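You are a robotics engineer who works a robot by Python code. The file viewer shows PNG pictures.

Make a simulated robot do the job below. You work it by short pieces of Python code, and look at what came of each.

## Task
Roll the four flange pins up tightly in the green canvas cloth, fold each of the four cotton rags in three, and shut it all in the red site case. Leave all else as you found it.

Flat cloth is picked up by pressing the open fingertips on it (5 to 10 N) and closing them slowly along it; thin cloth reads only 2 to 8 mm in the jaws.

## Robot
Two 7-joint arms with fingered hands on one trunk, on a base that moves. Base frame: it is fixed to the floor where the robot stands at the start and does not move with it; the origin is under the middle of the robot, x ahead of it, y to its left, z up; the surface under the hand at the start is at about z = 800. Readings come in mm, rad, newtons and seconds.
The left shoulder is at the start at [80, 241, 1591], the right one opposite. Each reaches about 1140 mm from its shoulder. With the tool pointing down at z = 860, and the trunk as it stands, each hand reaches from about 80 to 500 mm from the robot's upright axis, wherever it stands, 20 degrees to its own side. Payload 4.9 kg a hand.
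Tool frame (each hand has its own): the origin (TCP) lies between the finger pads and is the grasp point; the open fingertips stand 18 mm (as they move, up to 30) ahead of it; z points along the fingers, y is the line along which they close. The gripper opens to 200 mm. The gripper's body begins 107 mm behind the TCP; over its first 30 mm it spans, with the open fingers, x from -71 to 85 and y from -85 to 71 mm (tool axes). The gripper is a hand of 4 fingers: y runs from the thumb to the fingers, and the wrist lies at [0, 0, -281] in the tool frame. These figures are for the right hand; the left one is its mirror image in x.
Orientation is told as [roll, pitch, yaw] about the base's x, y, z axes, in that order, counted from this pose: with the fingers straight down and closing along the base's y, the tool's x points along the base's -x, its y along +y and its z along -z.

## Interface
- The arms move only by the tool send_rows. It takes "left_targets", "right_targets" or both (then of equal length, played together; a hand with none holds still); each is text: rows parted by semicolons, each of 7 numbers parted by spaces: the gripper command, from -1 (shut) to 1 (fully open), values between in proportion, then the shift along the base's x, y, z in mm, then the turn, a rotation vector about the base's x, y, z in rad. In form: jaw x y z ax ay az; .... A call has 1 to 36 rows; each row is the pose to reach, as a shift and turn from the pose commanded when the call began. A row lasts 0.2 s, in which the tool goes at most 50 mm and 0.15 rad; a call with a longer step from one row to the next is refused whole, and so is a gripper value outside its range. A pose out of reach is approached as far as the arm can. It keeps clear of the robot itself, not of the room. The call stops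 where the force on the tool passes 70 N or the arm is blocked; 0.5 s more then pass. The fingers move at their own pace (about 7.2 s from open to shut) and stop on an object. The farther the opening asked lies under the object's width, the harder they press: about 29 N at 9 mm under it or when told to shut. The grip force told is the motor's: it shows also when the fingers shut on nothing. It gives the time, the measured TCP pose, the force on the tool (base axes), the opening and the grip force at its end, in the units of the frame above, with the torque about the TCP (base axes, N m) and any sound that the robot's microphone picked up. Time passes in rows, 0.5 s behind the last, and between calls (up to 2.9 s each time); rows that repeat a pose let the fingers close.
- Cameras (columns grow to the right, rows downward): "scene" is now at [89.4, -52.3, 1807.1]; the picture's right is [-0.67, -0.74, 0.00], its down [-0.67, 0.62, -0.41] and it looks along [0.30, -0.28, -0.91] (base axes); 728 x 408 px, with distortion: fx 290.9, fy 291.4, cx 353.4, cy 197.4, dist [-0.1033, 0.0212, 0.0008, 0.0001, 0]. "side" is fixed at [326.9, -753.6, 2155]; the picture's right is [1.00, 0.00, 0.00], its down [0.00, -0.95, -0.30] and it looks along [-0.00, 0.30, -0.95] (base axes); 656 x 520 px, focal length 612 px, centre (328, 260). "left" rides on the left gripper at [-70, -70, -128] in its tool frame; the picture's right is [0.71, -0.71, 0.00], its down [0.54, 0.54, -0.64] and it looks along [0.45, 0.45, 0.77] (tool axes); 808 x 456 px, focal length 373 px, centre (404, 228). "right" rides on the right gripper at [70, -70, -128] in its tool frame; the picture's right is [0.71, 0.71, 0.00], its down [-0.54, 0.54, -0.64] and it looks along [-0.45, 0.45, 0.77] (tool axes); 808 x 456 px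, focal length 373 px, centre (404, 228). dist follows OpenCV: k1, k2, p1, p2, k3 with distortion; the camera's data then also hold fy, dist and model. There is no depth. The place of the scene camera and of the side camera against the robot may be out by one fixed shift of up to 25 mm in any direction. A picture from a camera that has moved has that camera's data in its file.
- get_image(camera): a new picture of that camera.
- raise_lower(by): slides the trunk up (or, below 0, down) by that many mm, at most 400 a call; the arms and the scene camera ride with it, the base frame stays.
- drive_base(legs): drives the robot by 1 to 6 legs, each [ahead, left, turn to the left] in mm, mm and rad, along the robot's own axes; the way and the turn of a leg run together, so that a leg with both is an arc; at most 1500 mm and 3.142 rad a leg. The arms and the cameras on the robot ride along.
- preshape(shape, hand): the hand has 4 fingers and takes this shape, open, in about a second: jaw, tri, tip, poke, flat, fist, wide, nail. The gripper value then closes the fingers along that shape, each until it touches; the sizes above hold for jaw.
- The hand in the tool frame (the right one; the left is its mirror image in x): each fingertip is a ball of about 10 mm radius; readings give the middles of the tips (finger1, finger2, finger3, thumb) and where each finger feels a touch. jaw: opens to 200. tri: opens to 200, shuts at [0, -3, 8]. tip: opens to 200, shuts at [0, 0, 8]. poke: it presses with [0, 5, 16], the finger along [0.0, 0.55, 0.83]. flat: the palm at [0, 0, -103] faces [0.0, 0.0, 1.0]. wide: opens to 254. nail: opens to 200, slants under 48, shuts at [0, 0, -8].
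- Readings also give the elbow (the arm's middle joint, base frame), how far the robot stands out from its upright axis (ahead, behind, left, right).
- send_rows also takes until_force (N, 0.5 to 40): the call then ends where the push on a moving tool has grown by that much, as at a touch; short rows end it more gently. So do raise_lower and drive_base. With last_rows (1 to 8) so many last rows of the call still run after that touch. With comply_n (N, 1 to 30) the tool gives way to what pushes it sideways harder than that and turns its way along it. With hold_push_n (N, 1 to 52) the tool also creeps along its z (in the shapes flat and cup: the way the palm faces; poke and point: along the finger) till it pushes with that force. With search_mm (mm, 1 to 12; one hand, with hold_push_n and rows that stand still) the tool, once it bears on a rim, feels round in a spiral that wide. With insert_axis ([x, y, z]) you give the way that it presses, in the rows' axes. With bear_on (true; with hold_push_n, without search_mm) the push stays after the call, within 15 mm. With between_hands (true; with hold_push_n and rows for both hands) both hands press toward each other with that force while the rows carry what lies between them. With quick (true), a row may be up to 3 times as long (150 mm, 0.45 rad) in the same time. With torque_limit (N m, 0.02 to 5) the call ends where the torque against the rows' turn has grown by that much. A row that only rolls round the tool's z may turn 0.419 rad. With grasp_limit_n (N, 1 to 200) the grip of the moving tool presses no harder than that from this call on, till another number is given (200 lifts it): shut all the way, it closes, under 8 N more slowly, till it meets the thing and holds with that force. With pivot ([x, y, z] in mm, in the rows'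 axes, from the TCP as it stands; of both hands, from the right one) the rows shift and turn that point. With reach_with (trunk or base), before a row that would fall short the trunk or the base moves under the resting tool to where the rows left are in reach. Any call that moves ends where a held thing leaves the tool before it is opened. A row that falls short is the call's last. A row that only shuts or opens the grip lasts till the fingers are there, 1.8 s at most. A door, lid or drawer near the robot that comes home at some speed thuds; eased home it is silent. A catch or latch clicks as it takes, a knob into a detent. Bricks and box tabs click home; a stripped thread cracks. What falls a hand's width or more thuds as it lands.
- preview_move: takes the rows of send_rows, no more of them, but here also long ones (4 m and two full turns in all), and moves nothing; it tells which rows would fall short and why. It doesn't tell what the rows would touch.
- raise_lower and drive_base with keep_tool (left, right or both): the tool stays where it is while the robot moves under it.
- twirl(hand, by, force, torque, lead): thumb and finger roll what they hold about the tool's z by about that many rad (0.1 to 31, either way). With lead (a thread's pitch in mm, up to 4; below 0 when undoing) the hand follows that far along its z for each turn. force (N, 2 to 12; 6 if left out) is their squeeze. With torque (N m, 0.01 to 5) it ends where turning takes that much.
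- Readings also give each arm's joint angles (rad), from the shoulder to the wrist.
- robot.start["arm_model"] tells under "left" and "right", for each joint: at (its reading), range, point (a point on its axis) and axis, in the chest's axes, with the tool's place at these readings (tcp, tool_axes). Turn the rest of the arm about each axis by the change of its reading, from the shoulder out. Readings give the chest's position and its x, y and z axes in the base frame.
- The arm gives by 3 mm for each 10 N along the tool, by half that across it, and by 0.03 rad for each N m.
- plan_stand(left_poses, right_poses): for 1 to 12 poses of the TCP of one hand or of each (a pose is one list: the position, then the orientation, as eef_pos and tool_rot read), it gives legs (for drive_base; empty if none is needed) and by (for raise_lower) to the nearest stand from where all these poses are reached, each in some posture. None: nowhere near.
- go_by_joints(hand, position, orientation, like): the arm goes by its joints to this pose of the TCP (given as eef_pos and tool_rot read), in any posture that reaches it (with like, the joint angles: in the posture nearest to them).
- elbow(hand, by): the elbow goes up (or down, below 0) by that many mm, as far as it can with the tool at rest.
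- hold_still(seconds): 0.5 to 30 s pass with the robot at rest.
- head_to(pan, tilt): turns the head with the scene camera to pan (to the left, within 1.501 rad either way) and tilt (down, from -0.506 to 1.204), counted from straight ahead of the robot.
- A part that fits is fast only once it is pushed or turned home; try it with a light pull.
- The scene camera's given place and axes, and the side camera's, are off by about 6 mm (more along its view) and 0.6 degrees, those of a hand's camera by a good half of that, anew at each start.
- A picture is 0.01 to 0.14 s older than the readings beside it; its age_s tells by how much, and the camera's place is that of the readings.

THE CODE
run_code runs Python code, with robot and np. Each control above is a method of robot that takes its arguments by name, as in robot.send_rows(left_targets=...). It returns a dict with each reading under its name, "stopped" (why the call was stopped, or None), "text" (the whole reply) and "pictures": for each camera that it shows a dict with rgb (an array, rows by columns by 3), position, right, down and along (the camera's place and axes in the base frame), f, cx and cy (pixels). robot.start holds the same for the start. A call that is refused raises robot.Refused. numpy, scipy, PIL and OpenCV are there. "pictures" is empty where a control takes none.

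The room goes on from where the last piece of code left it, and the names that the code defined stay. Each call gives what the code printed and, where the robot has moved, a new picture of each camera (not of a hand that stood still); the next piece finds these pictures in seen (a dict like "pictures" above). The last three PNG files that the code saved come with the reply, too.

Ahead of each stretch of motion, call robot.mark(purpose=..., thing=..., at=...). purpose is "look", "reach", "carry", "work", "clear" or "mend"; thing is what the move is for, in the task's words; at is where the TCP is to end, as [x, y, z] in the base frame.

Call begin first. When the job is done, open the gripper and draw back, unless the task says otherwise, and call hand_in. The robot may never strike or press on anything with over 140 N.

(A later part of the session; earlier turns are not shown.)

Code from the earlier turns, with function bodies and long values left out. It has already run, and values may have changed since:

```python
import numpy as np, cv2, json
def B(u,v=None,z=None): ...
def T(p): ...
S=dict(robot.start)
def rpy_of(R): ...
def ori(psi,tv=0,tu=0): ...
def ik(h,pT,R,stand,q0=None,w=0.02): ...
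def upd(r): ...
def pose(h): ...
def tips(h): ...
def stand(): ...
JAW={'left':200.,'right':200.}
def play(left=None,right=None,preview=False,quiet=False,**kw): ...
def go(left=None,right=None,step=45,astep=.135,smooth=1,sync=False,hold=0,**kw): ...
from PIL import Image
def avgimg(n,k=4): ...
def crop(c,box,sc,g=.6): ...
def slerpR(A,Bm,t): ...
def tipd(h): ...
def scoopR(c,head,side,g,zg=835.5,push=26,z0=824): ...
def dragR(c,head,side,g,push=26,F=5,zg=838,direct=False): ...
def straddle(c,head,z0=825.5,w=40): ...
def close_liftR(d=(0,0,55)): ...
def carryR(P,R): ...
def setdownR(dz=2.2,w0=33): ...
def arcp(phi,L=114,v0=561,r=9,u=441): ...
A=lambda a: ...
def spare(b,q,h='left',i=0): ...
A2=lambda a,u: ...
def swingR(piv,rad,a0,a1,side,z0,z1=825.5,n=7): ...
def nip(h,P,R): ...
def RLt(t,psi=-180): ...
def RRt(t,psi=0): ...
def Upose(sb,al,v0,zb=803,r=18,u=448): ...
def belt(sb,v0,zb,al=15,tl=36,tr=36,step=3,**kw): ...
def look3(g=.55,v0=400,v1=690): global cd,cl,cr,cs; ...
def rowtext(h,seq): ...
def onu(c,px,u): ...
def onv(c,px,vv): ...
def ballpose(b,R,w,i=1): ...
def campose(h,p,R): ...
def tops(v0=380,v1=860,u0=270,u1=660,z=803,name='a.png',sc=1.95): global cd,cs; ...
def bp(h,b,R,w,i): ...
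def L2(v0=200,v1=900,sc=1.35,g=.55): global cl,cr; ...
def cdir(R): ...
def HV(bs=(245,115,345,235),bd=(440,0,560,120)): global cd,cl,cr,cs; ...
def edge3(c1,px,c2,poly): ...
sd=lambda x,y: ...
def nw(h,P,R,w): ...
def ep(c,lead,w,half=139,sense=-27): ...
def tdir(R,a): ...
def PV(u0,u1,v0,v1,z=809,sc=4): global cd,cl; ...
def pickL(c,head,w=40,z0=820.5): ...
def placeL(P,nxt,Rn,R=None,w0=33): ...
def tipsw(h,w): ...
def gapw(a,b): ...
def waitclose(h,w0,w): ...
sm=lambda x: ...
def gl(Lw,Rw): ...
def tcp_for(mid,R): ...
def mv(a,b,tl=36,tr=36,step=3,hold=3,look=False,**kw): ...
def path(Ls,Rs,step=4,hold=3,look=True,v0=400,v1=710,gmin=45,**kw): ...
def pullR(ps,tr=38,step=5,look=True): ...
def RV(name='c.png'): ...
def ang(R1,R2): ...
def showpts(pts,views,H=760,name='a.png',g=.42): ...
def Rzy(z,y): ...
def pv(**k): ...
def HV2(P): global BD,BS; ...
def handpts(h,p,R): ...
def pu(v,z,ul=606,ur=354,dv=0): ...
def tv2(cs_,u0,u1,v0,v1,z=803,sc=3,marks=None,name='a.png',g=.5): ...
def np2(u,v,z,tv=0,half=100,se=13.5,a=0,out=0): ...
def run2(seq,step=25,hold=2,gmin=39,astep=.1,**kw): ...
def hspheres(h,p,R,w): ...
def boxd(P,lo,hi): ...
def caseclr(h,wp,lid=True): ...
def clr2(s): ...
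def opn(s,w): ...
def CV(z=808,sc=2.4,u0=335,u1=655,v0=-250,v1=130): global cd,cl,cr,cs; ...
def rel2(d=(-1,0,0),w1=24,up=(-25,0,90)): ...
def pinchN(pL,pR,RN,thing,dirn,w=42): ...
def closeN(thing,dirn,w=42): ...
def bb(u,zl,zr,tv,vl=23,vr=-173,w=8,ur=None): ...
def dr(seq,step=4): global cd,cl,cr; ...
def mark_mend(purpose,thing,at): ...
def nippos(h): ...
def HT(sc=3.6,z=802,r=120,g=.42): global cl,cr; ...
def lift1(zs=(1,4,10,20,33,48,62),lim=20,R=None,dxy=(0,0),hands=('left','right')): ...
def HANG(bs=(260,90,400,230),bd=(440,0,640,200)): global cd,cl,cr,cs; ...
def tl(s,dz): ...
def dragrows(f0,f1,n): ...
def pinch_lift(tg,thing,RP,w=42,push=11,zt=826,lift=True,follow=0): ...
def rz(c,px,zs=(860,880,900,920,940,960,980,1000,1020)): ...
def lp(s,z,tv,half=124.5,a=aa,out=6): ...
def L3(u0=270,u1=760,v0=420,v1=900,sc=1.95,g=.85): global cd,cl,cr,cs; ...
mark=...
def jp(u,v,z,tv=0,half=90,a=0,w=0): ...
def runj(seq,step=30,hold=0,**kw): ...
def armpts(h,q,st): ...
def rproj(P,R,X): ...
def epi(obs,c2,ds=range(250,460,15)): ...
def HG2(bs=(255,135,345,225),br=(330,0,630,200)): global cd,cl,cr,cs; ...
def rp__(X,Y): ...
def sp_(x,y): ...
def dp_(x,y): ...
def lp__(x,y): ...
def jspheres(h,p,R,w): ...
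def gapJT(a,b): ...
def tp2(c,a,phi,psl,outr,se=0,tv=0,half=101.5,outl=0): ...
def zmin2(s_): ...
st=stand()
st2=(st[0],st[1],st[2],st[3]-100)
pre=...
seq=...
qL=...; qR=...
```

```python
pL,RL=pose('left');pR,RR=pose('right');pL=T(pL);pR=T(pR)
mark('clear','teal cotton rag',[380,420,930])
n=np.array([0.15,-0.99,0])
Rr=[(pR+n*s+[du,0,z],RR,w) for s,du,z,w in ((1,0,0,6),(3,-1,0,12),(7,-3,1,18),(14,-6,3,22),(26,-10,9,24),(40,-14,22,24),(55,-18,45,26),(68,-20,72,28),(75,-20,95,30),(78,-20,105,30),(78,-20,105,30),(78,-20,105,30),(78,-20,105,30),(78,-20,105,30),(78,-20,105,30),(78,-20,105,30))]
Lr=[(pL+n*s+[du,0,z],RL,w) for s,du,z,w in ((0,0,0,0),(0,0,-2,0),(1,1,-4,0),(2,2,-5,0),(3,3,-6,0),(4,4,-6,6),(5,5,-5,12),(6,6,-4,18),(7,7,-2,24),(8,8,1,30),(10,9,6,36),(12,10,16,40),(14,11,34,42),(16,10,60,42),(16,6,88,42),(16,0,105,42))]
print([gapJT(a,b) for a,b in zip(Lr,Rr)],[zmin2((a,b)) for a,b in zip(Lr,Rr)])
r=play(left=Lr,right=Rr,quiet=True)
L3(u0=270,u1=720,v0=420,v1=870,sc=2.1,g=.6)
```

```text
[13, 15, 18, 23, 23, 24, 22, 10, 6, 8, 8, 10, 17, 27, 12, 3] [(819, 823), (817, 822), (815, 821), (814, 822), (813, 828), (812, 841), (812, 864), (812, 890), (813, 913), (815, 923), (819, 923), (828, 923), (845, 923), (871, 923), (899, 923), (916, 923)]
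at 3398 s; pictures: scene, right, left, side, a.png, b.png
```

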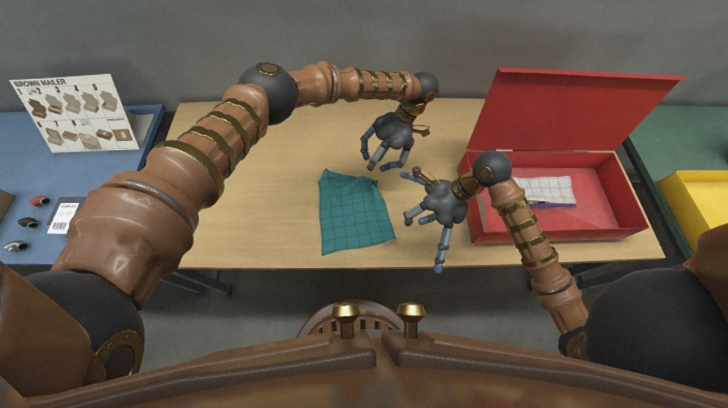

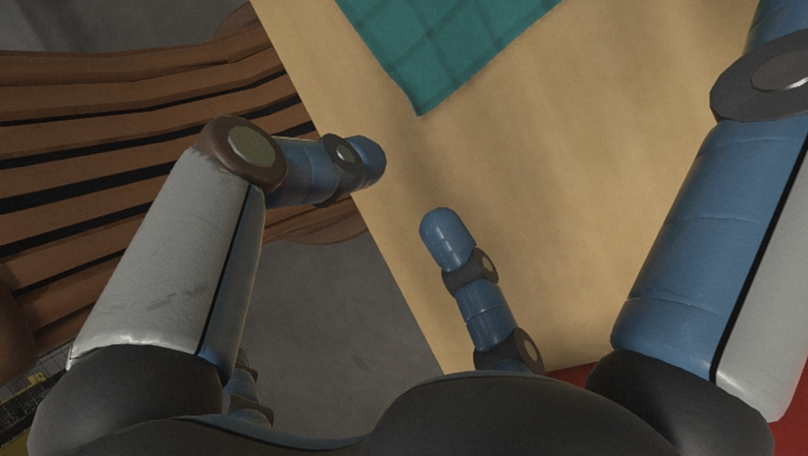

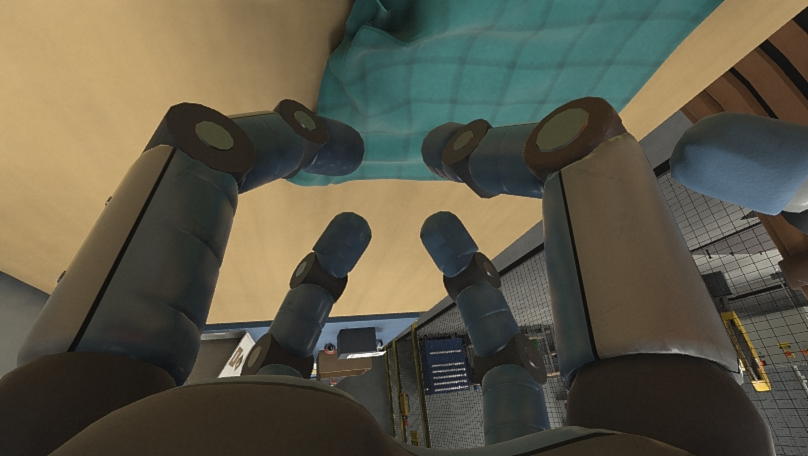

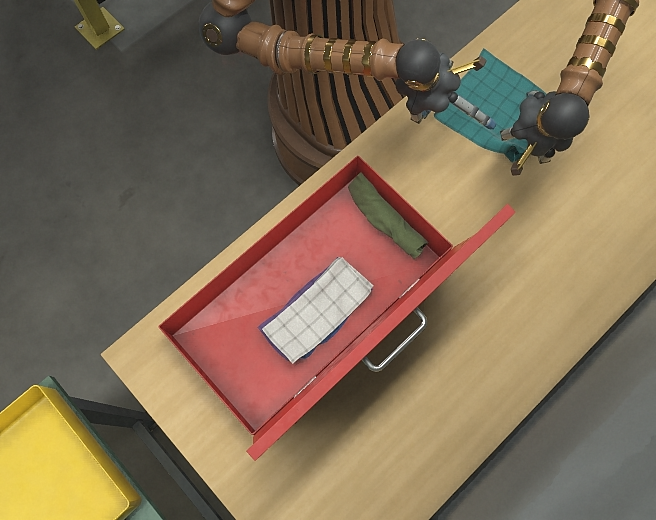

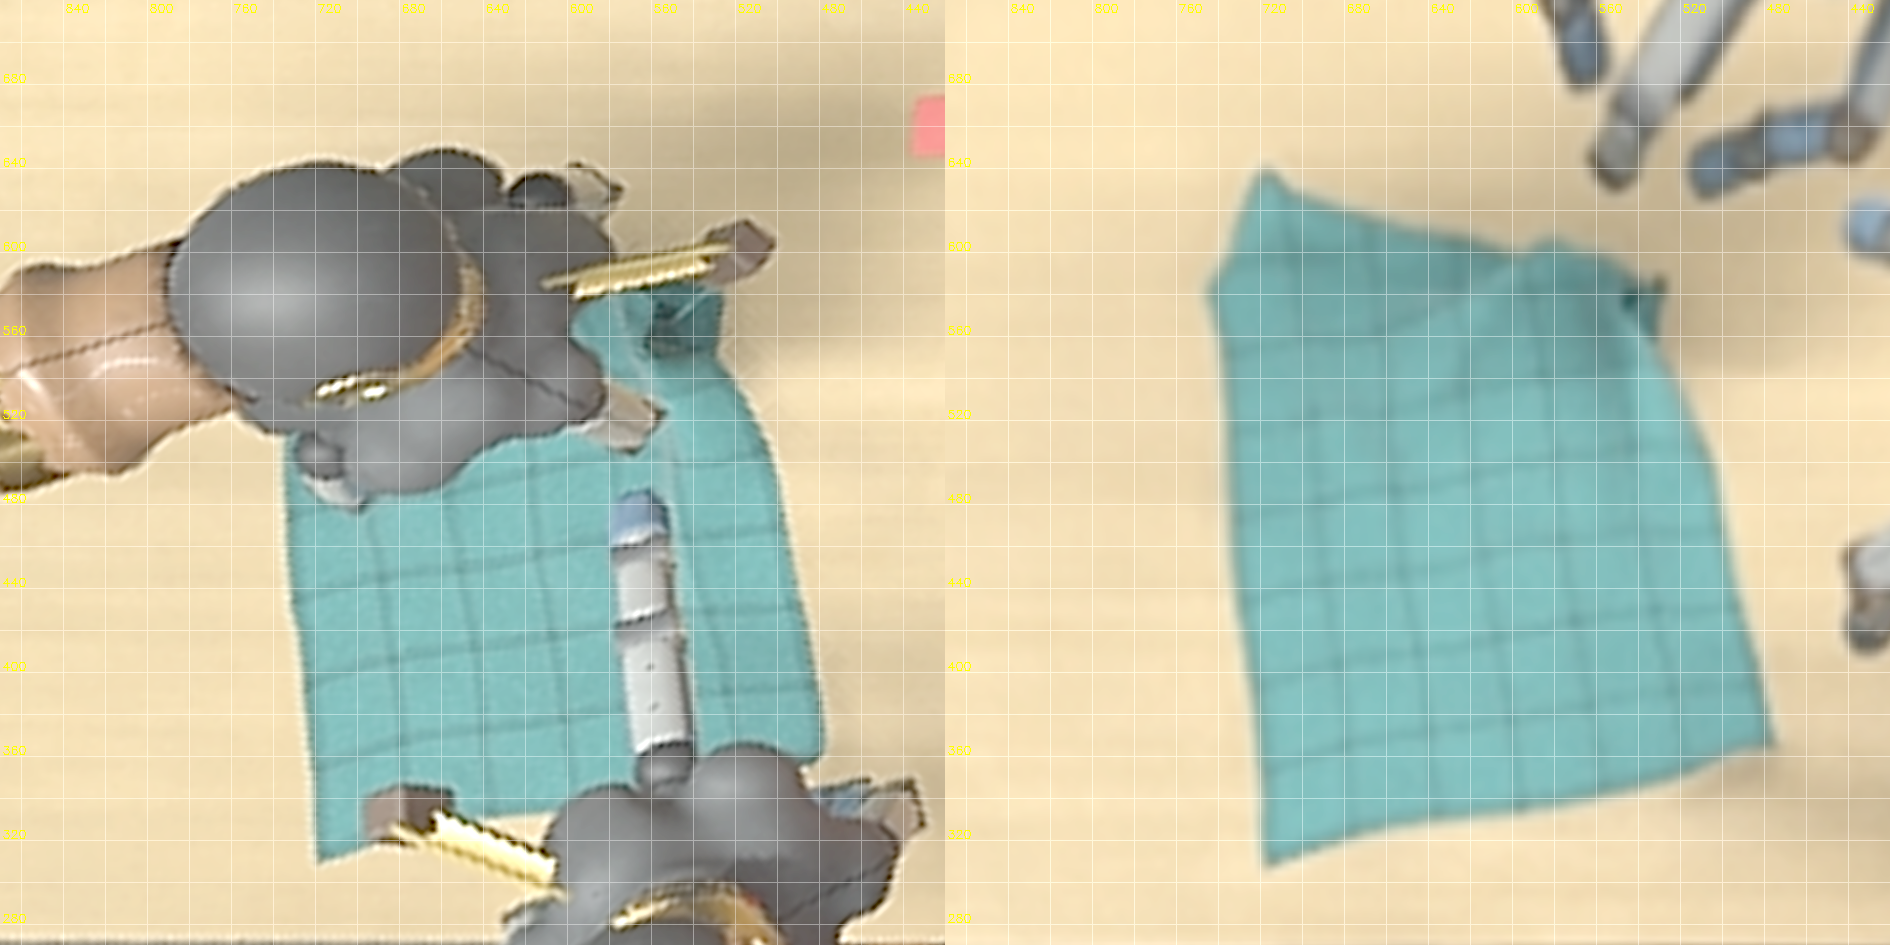

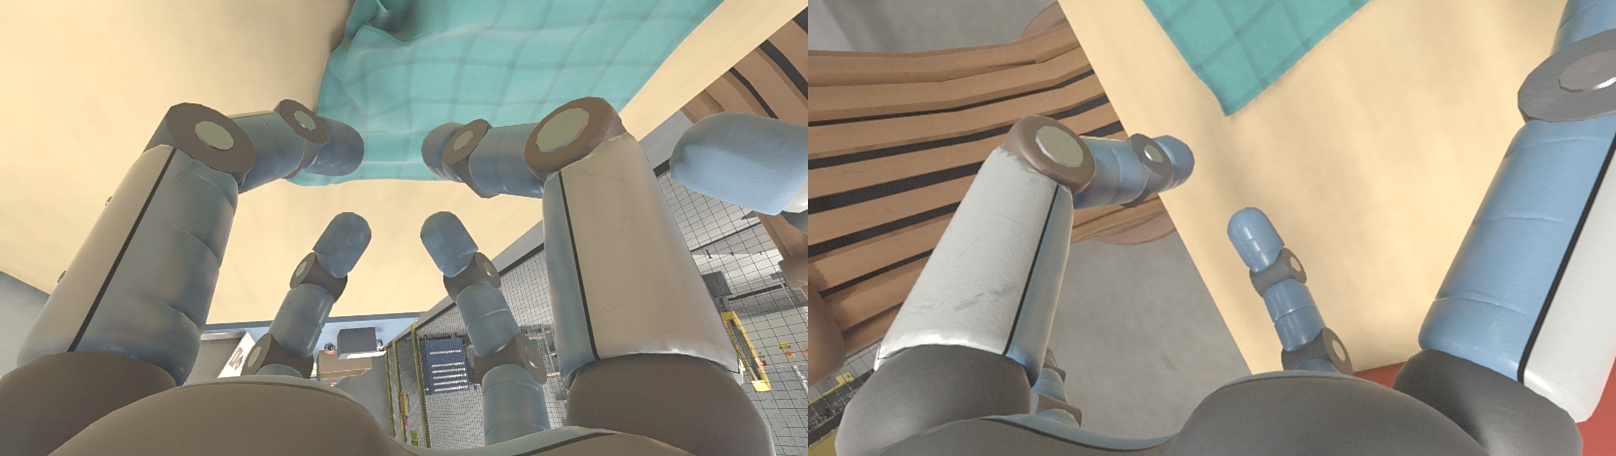

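```python
pL,RL=pose('left');pR,RR=pose('right');pL=T(pL);pR=T(pR)
Lw=[(pL+[15,70,15],RL,42),((560,760,980),slerpR(RL,ori(-65),.6),42),((530,830,990),ori(-65),42)]
Rw=[(pR+[-8,-8,5],RR,30),((400,440,965),slerpR(RR,ori(-65),.45),36),((480,450,975),ori(-65),41)]
print([gapJT(a,b) for a,b in zip(Lw,Rw)],pv(left=Lw,right=Rw,sync=True),[round(min(caseclr('right',w).values())) for w in Rw])
mark('mend','teal cotton rag',[480,450,975])
runj(list(zip(Lw,Rw)),step=35)
upd(robot.preshape(shape='tip',hand='left'));JAW['left']=200
L3(u0=400,u1=700,v0=480,v1=780,sc=3.15,g=.6)
```

```text
[61, 112, 177] right hand would fall short: row 11, 12, 13, 14, 15, 16, 17 (row 11: joint 1, 6 at its end (1 is at the shoulder); short by 6.0 mm and 0.052 rad; another posture of the arm reaches the last pose; with reach_with the robot looks for a place from which the rows  [109, 87, 107]
Traceback (most recent call last):
  File "code779", line 6, in <module>
    runj(list(zip(Lw,Rw)),step=35)
    ~~~~^^^^^^^^^^^^^^^^^^^^^^^^^^
  File "code743", line 5, in runj
    Lw=[s[0] for s in seq];Rw=[s[1] for s in seq];s=pv(left=Lw,right=Rw,sync=True);assert s=='OK',s
                                                                                          ^^^^^^^
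AssertionError: right hand would fall short: row 11, 12, 13, 14, 15, 16, 17 (row 11: joint 1, 6 at its end (1 is at the shoulder); short by 6.0 mm and 0.052 rad; another posture of the arm reaches the last pose; with reach_with the robot looks for a place from which the rows
at 3398 s; pictures: scene, side
```

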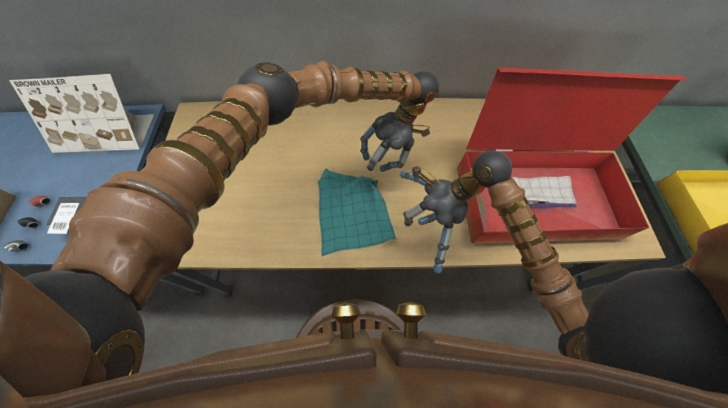

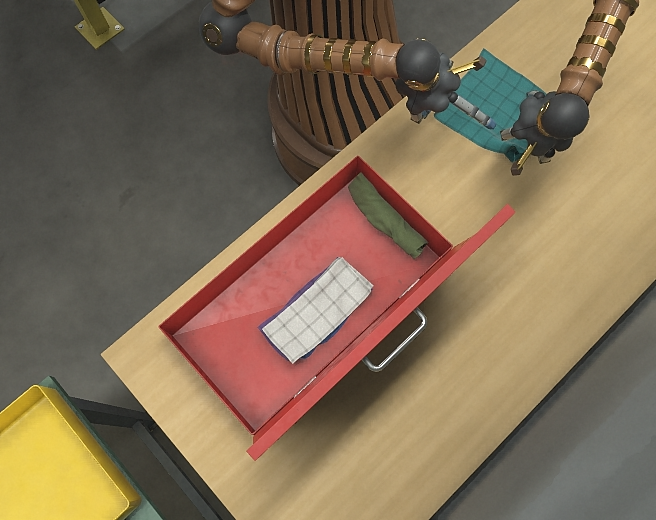

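```python
st=stand();q0=np.array(S['right_joint angles']);print(q0)
P,R_=(500,470,1000),ori(-65,0,0)
for like in ([1.3,0.9,-1.6,2.0,1.0,-1.6,-.5],[1.5,0.7,-1.6,2.0,0.8,-1.7,-.3]):
    q1,e,el=ik('right',P,R_,st,q0=like,w=.05);print(np.round(q1,2),round(e),el.round())
    for f_ in np.linspace(0,1,9):
        pts,Rm=armpts('right',q0+(q1-q0)*f_,st);wp=(pts[3],Rm,30);A_,ra=hspheres('right',*wp)
        print(round(f_,2),pts[1:].round().astype(int).tolist(),round(min(caseclr('right',wp).values())),round((A_[:,2]-ra).min()),gapJT(Lw[-1],wp))
```

```text
[-1.3 -0.6  1.1  2.2  0.9 -1.7  1.9]
[ 0.9  0.7 -1.5  2.   0.8 -1.9  0.5] 0 [ 238.  173. 1158.]
0.0 [[11, 143, 1113], [376, 315, 1209], [362, 432, 954]] 115 927 254
0.12 [[-21, 223, 1079], [353, 378, 1166], [309, 533, 936]] 190 905 194
0.25 [[-14, 302, 1059], [358, 450, 1167], [303, 633, 962]] 275 926 75
0.38 [[28, 362, 1053], [385, 508, 1203], [331, 707, 1013]] 345 945 11
0.5 [[90, 390, 1058], [421, 544, 1256], [377, 743, 1063]] 354 971 15
0.62 [[158, 381, 1073], [452, 558, 1306], [427, 739, 1093]] 354 997 -7
0.75 [[214, 336, 1096], [477, 551, 1333], [471, 693, 1091]] 342 1015 20
0.88 [[244, 262, 1124], [494, 525, 1326], [502, 604, 1057]] 241 1018 9
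1.0 [[238, 173, 1158], [500, 470, 1281], [500, 470, 1000]] 119 982 143
[ 0.9  0.7 -1.5  2.   0.7 -2.   0.5] 0 [ 235.  177. 1154.]
0.0 [[11, 143, 1113], [376, 315, 1209], [362, 432, 954]] 115 927 254
0.12 [[-22, 222, 1080], [353, 377, 1166], [309, 531, 935]] 189 905 196
0.25 [[-15, 301, 1060], [358, 448, 1166], [302, 630, 960]] 272 924 78
0.38 [[25, 361, 1053], [385, 506, 1201], [330, 703, 1009]] 344 942 12
0.5 [[87, 389, 1058], [420, 542, 1253], [376, 739, 1058]] 352 967 12
0.62 [[154, 381, 1072], [452, 555, 1302], [426, 735, 1088]] 351 993 -1
0.75 [[210, 337, 1094], [477, 549, 1330], [471, 690, 1087]] 337 1012 20
0.88 [[240, 265, 1121], [494, 523, 1324], [501, 602, 1055]] 239 1016 9
1.0 [[235, 177, 1154], [500, 470, 1281], [500, 470, 1000]] 119 982 143
at 3398 s; pictures: none, as the robot has not moved
```

```python
Lw=[(pL+[15,70,15],RL,42),((560,800,980),slerpR(RL,ori(-65),.6),42),((520,1030,990),ori(-65),42)]
print(pv(left=Lw))
mark('mend','teal cotton rag',[500,470,1000])
r=go(left=Lw,step=42,quiet=True)
P,R_=(500,480,1000),ori(-65,0,0)
q1,e,el=ik('right',P,R_,st,q0=[1.0,1.0,-1.7,2.0,1.0,-1.6,.5],w=.05);print(np.round(q1,2),round(e),el.round())
g_=[]
for f_ in np.linspace(0,1,12):
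    pts,Rm=armpts('right',q0+(q1-q0)*f_,st);g_.append(gapJT(Lw[-1],(pts[3],Rm,30)))
print(g_)
if min(g_)>80:
  try:
    r=robot.go_by_joints(hand='right',position=[float(x) for x in B(np.array(P,float))],orientation=[float(x) for x in rpy_of(R_)],like=[float(x) for x in q1]);upd(r);print(r.get('stopped'))
  except robot.Refused as e: print('refused',e)
print(T(S['right_elbow']),S['right_joint angles'],T(pose('right')[0]))
upd(robot.preshape(shape='tip',hand='left'));JAW['left']=200
L3(u0=400,u1=700,v0=480,v1=780,sc=3.15,g=.6)
```

```text
OK
[ 0.8  1.  -1.7  2.   1.  -1.7  0.7] 0 [ 298.  119. 1246.]
[449, 364, 248, 139, 83, 98, 82, 85, 98, 107, 162, 312]
None
[ 297.7  115.5 1248. ] [0.86, 0.981, -1.71, 2.021, 0.977, -1.707, 0.721] [500.1 480.1 999.5]
at 3413 s; pictures: scene, right, left, side, a.png, b.png
```

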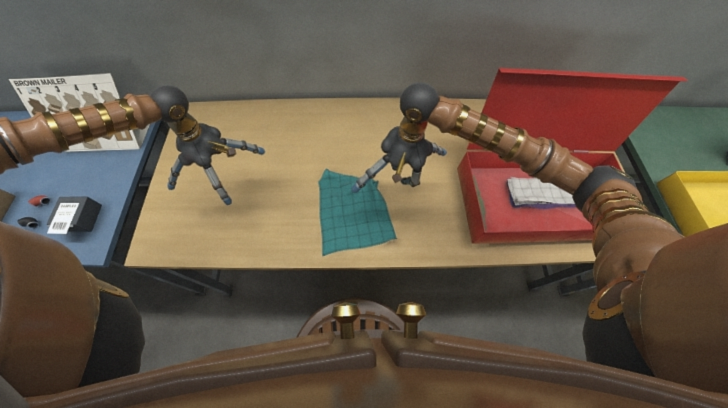

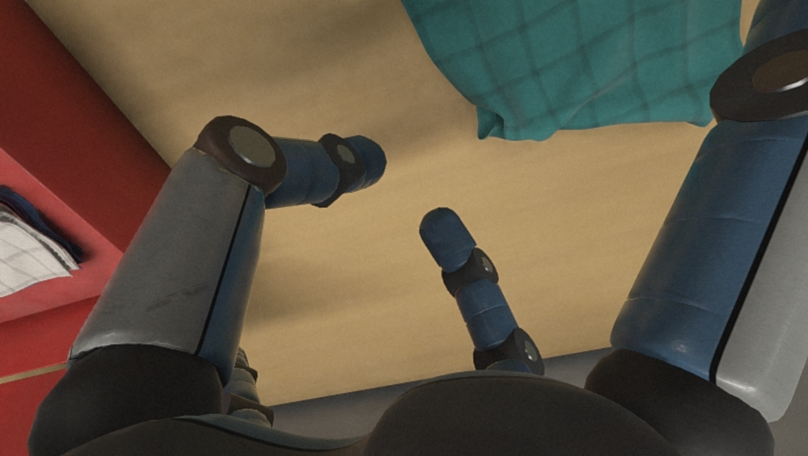

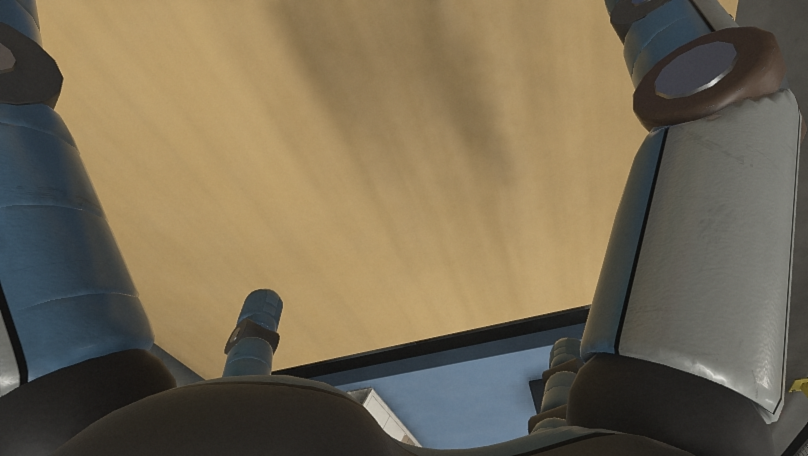

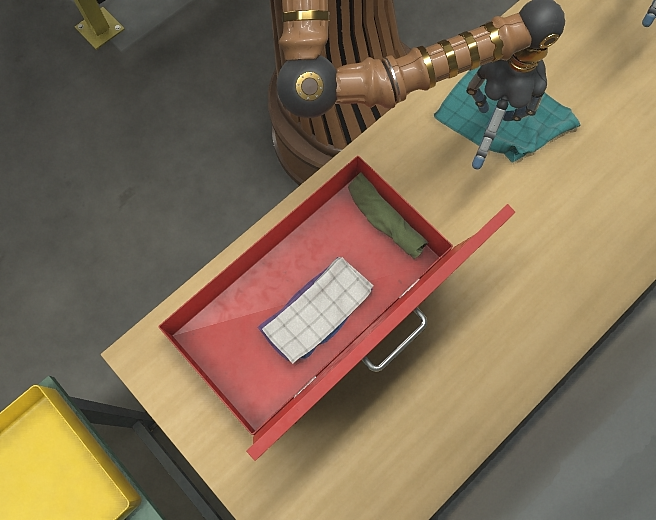

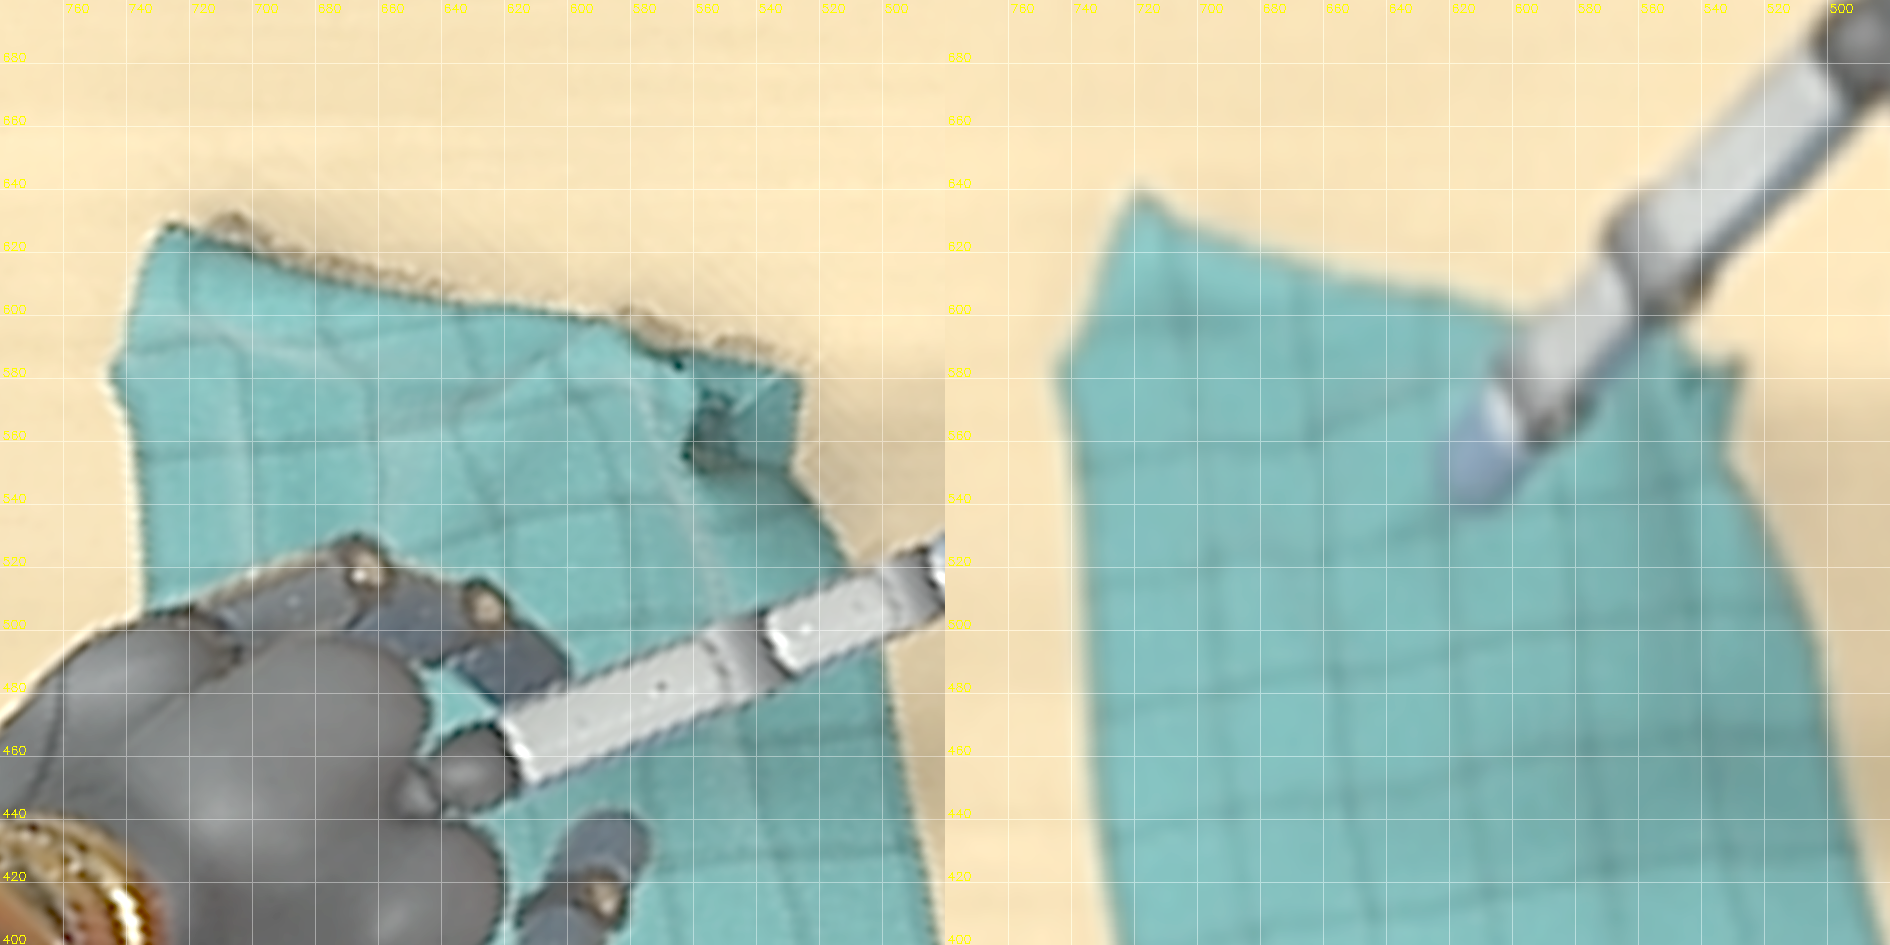

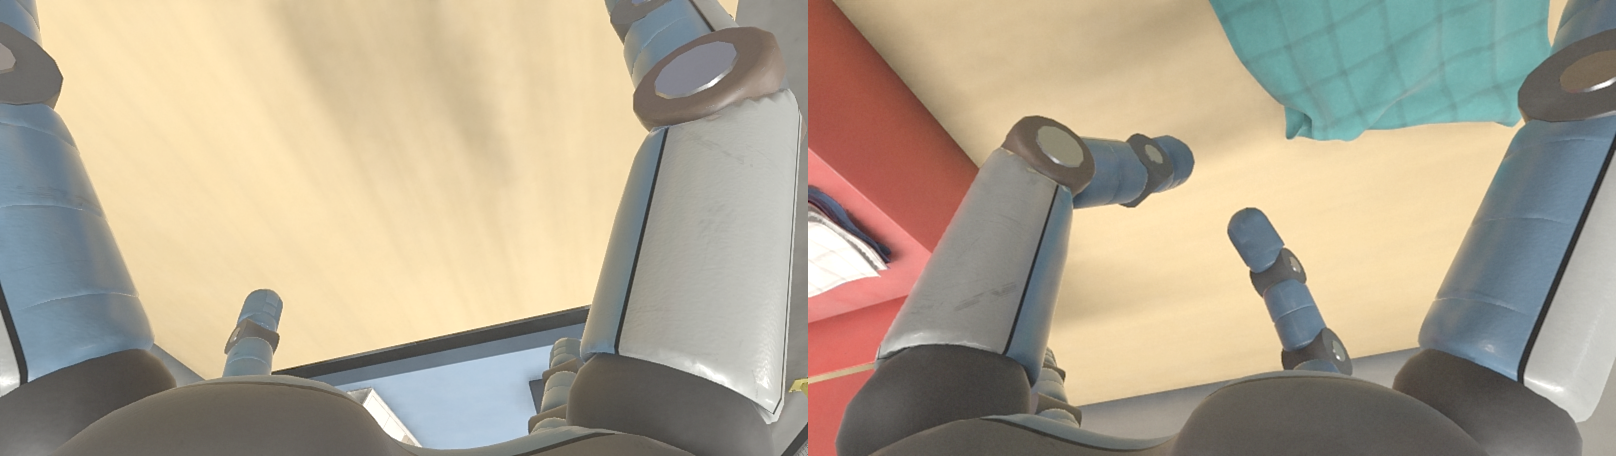

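```python
cr=avgimg('right',10);cd=avgimg('side',10)
Image.fromarray(np.hstack([np.rot90(crop(cr,(440,50,620,170),5.5,.45),2),cv2.resize(crop(cd,(490,110,590,177),9.9,.5),(960,660))])).save('a.png')
```

```text
at 3413 s; pictures: a.png
```

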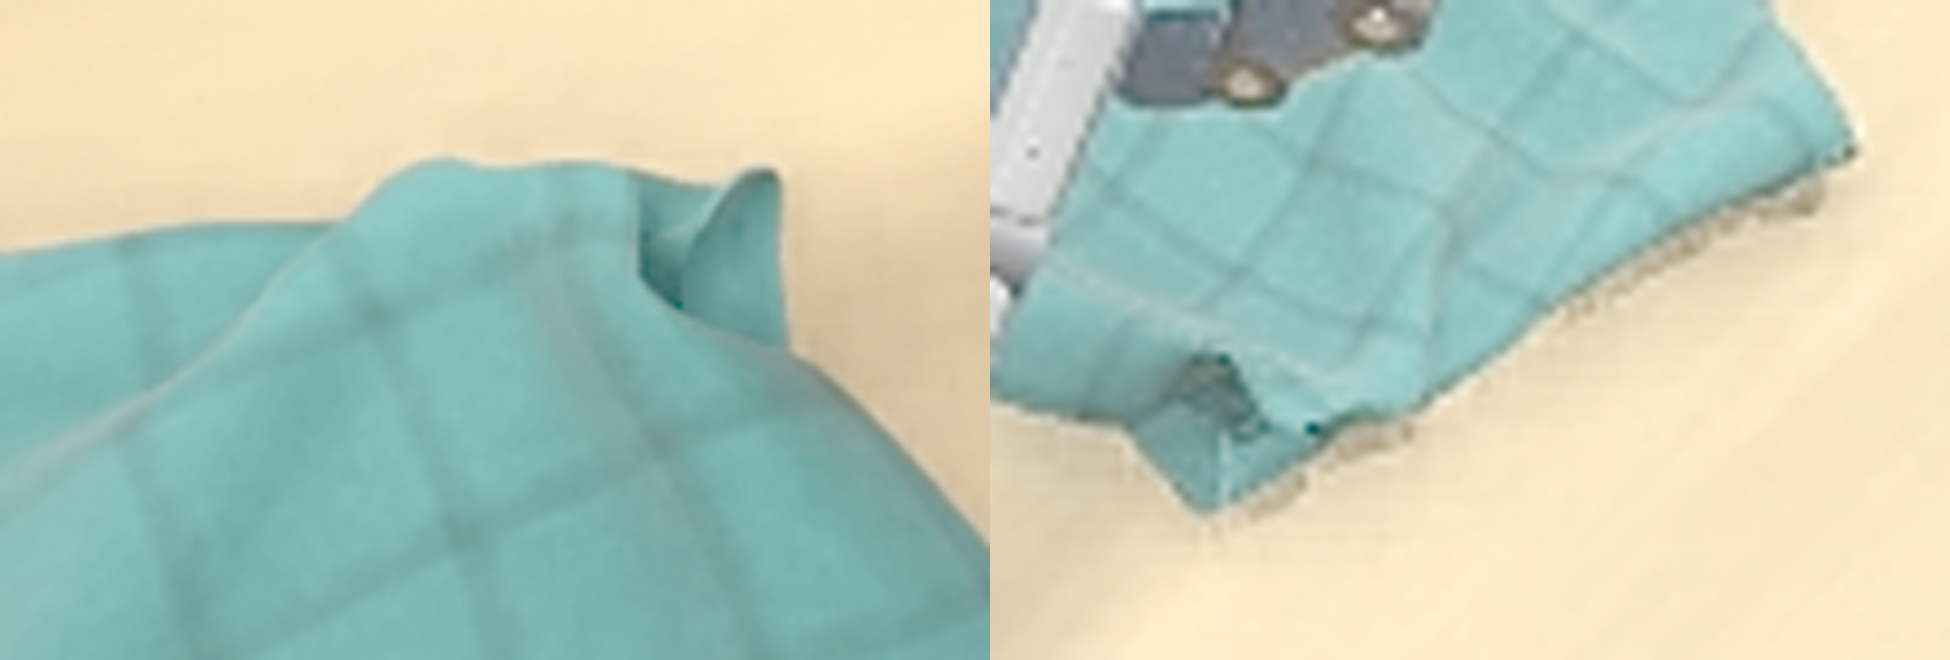

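```python
import linecache
ks=sorted([k for k in linecache.cache if k.startswith('code')],key=lambda k:int(k[4:]))
print(ks[-1],len(ks))
hits=[k for k in ks if 'hold_push_n=6' in ''.join(linecache.cache[k][2])]
print(hits)
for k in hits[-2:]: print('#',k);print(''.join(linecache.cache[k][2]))
i=ks.index(hits[-1])
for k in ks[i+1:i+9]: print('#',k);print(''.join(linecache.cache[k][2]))
```

```text
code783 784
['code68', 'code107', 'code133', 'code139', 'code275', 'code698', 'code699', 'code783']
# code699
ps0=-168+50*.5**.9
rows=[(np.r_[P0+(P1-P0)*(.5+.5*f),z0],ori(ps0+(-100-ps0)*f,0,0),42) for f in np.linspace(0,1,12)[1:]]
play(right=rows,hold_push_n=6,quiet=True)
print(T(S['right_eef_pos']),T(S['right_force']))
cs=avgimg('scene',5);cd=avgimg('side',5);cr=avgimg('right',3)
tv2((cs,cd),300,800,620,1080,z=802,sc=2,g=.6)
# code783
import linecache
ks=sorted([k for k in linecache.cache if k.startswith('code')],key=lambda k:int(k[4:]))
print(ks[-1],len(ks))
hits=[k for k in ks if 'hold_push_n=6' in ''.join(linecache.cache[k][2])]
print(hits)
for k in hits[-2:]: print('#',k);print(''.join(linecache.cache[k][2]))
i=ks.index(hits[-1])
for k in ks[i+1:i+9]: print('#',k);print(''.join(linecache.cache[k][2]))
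at 3413 s; pictures: none, as the robot has not moved
```

```python
P0=np.array([455.,612]);P1=np.array([498.,622]);W=120
Rw=[((480,560,950),ori(-110),80),((458,608,880),ori(-155),W),((*P0,845),ori(-160),W)]
print(pv(right=Rw))
mark('mend','teal cotton rag',[*P0,820])
go(right=Rw,step=40,quiet=True)
go(right=[((*P0,834),ori(-160),W),((*P0,826),ori(-160),W)],step=12,quiet=True)
print(tips('right').round().tolist())
play(right=[(np.array([*P0,822.]),ori(-160),W)]*3,hold_push_n=6,quiet=True)
z0=T(pose('right')[0])[2];print(z0,T(S['right_force']),tips('right').round().tolist())
def rotrows(f0,f1,n): return [(np.r_[P0+(P1-P0)*min(1,f*1.6),z0],ori(-160+170*f),W) for f in np.linspace(f0,f1,n+1)[1:]]
mark('mend','teal cotton rag',[*P1,820])
play(right=rotrows(0,.4,10),hold_push_n=6,quiet=True)
print(T(S['right_eef_pos']),T(S['right_force']))
L3(u0=270,u1=740,v0=390,v1=860,sc=2.0,g=.6)
```

```text
OK
[[593.0, 662.0, 839.0], [479.0, 547.0, 819.0], [318.0, 561.0, 838.0], [432.0, 676.0, 818.0]]
819.0 [1.1 0.7 6.3] [[593.0, 661.0, 833.0], [478.0, 547.0, 812.0], [318.0, 563.0, 831.0], [433.0, 677.0, 811.0]]
[482.8 618.6 819.5] [-2.  -0.9  5.9]
at 3421 s; pictures: scene, right, side, a.png, b.png
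```

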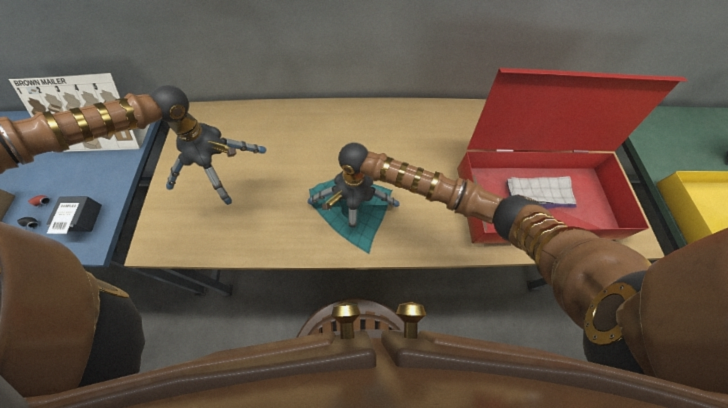

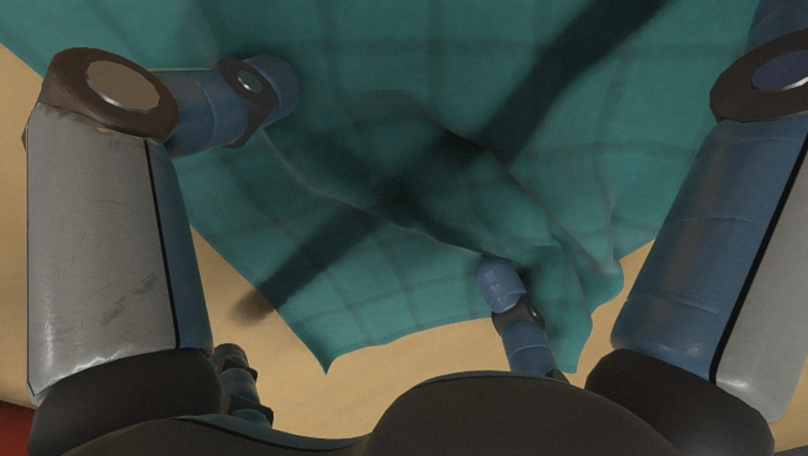

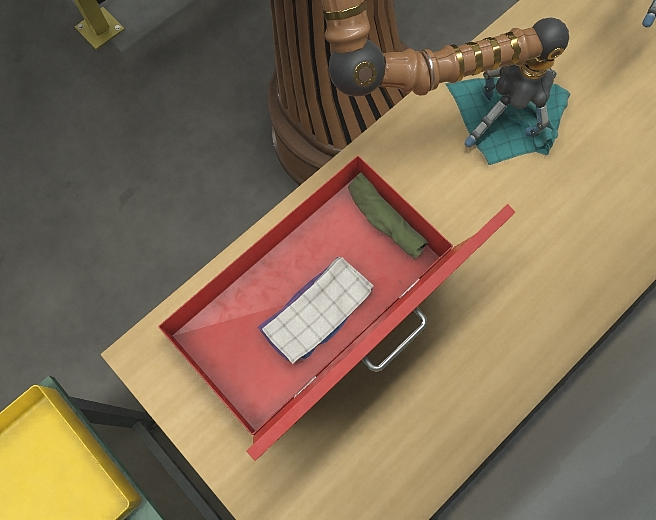

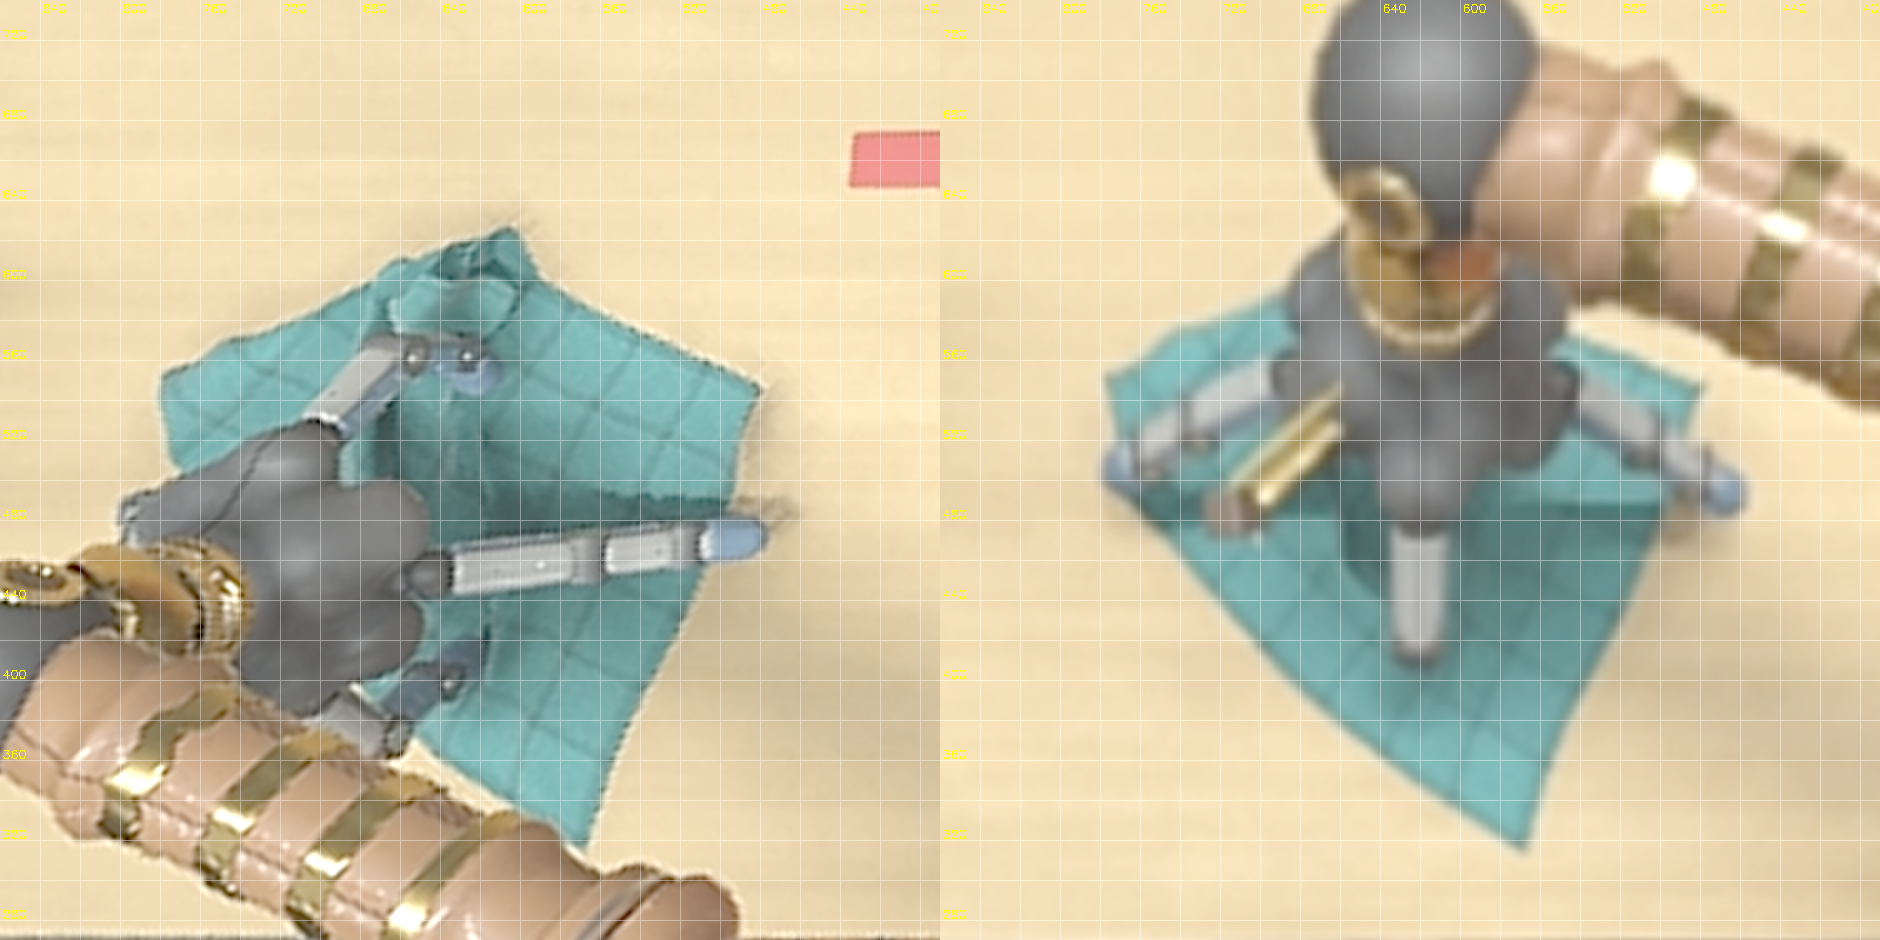

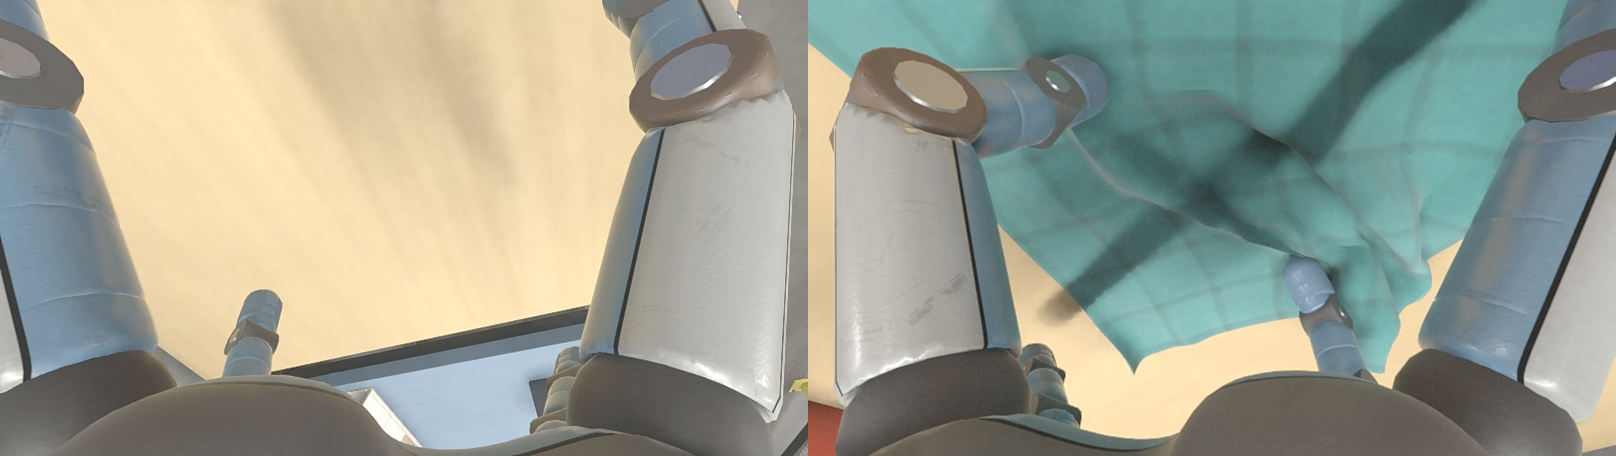

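```python
t=tips('right');F0=t[1][:2];print(t.round().tolist())
ps0=-160+170*.4
def rr(f):
    ps=ps0+62*f;F=F0+np.array([8,-55])*f**.8;y=np.array([-np.sin(np.radians(ps)),np.cos(np.radians(ps))])
    return (np.r_[F-70*y,z0],ori(ps),W)
rows=[rr(f) for f in np.linspace(0,1,13)[1:]];print(rows[-1][0],pv(right=rows[::3]+rows[-1:]))
mark('mend','teal cotton rag',rows[-1][0])
play(right=rows,hold_push_n=6,quiet=True)
print(T(S['right_eef_pos']),T(S['right_force']))
L3(u0=290,u1=760,v0=310,v1=780,sc=2.0,g=.6)
```

```text
[[489.0, 765.0, 834.0], [552.0, 616.0, 813.0], [477.0, 473.0, 831.0], [413.0, 621.0, 812.0]]
[524.6 500.  819. ] OK
[524.2 501.7 819.7] [-0.2  2.5  5.7]
at 3424 s; pictures: scene, right, side, a.png, b.png
```

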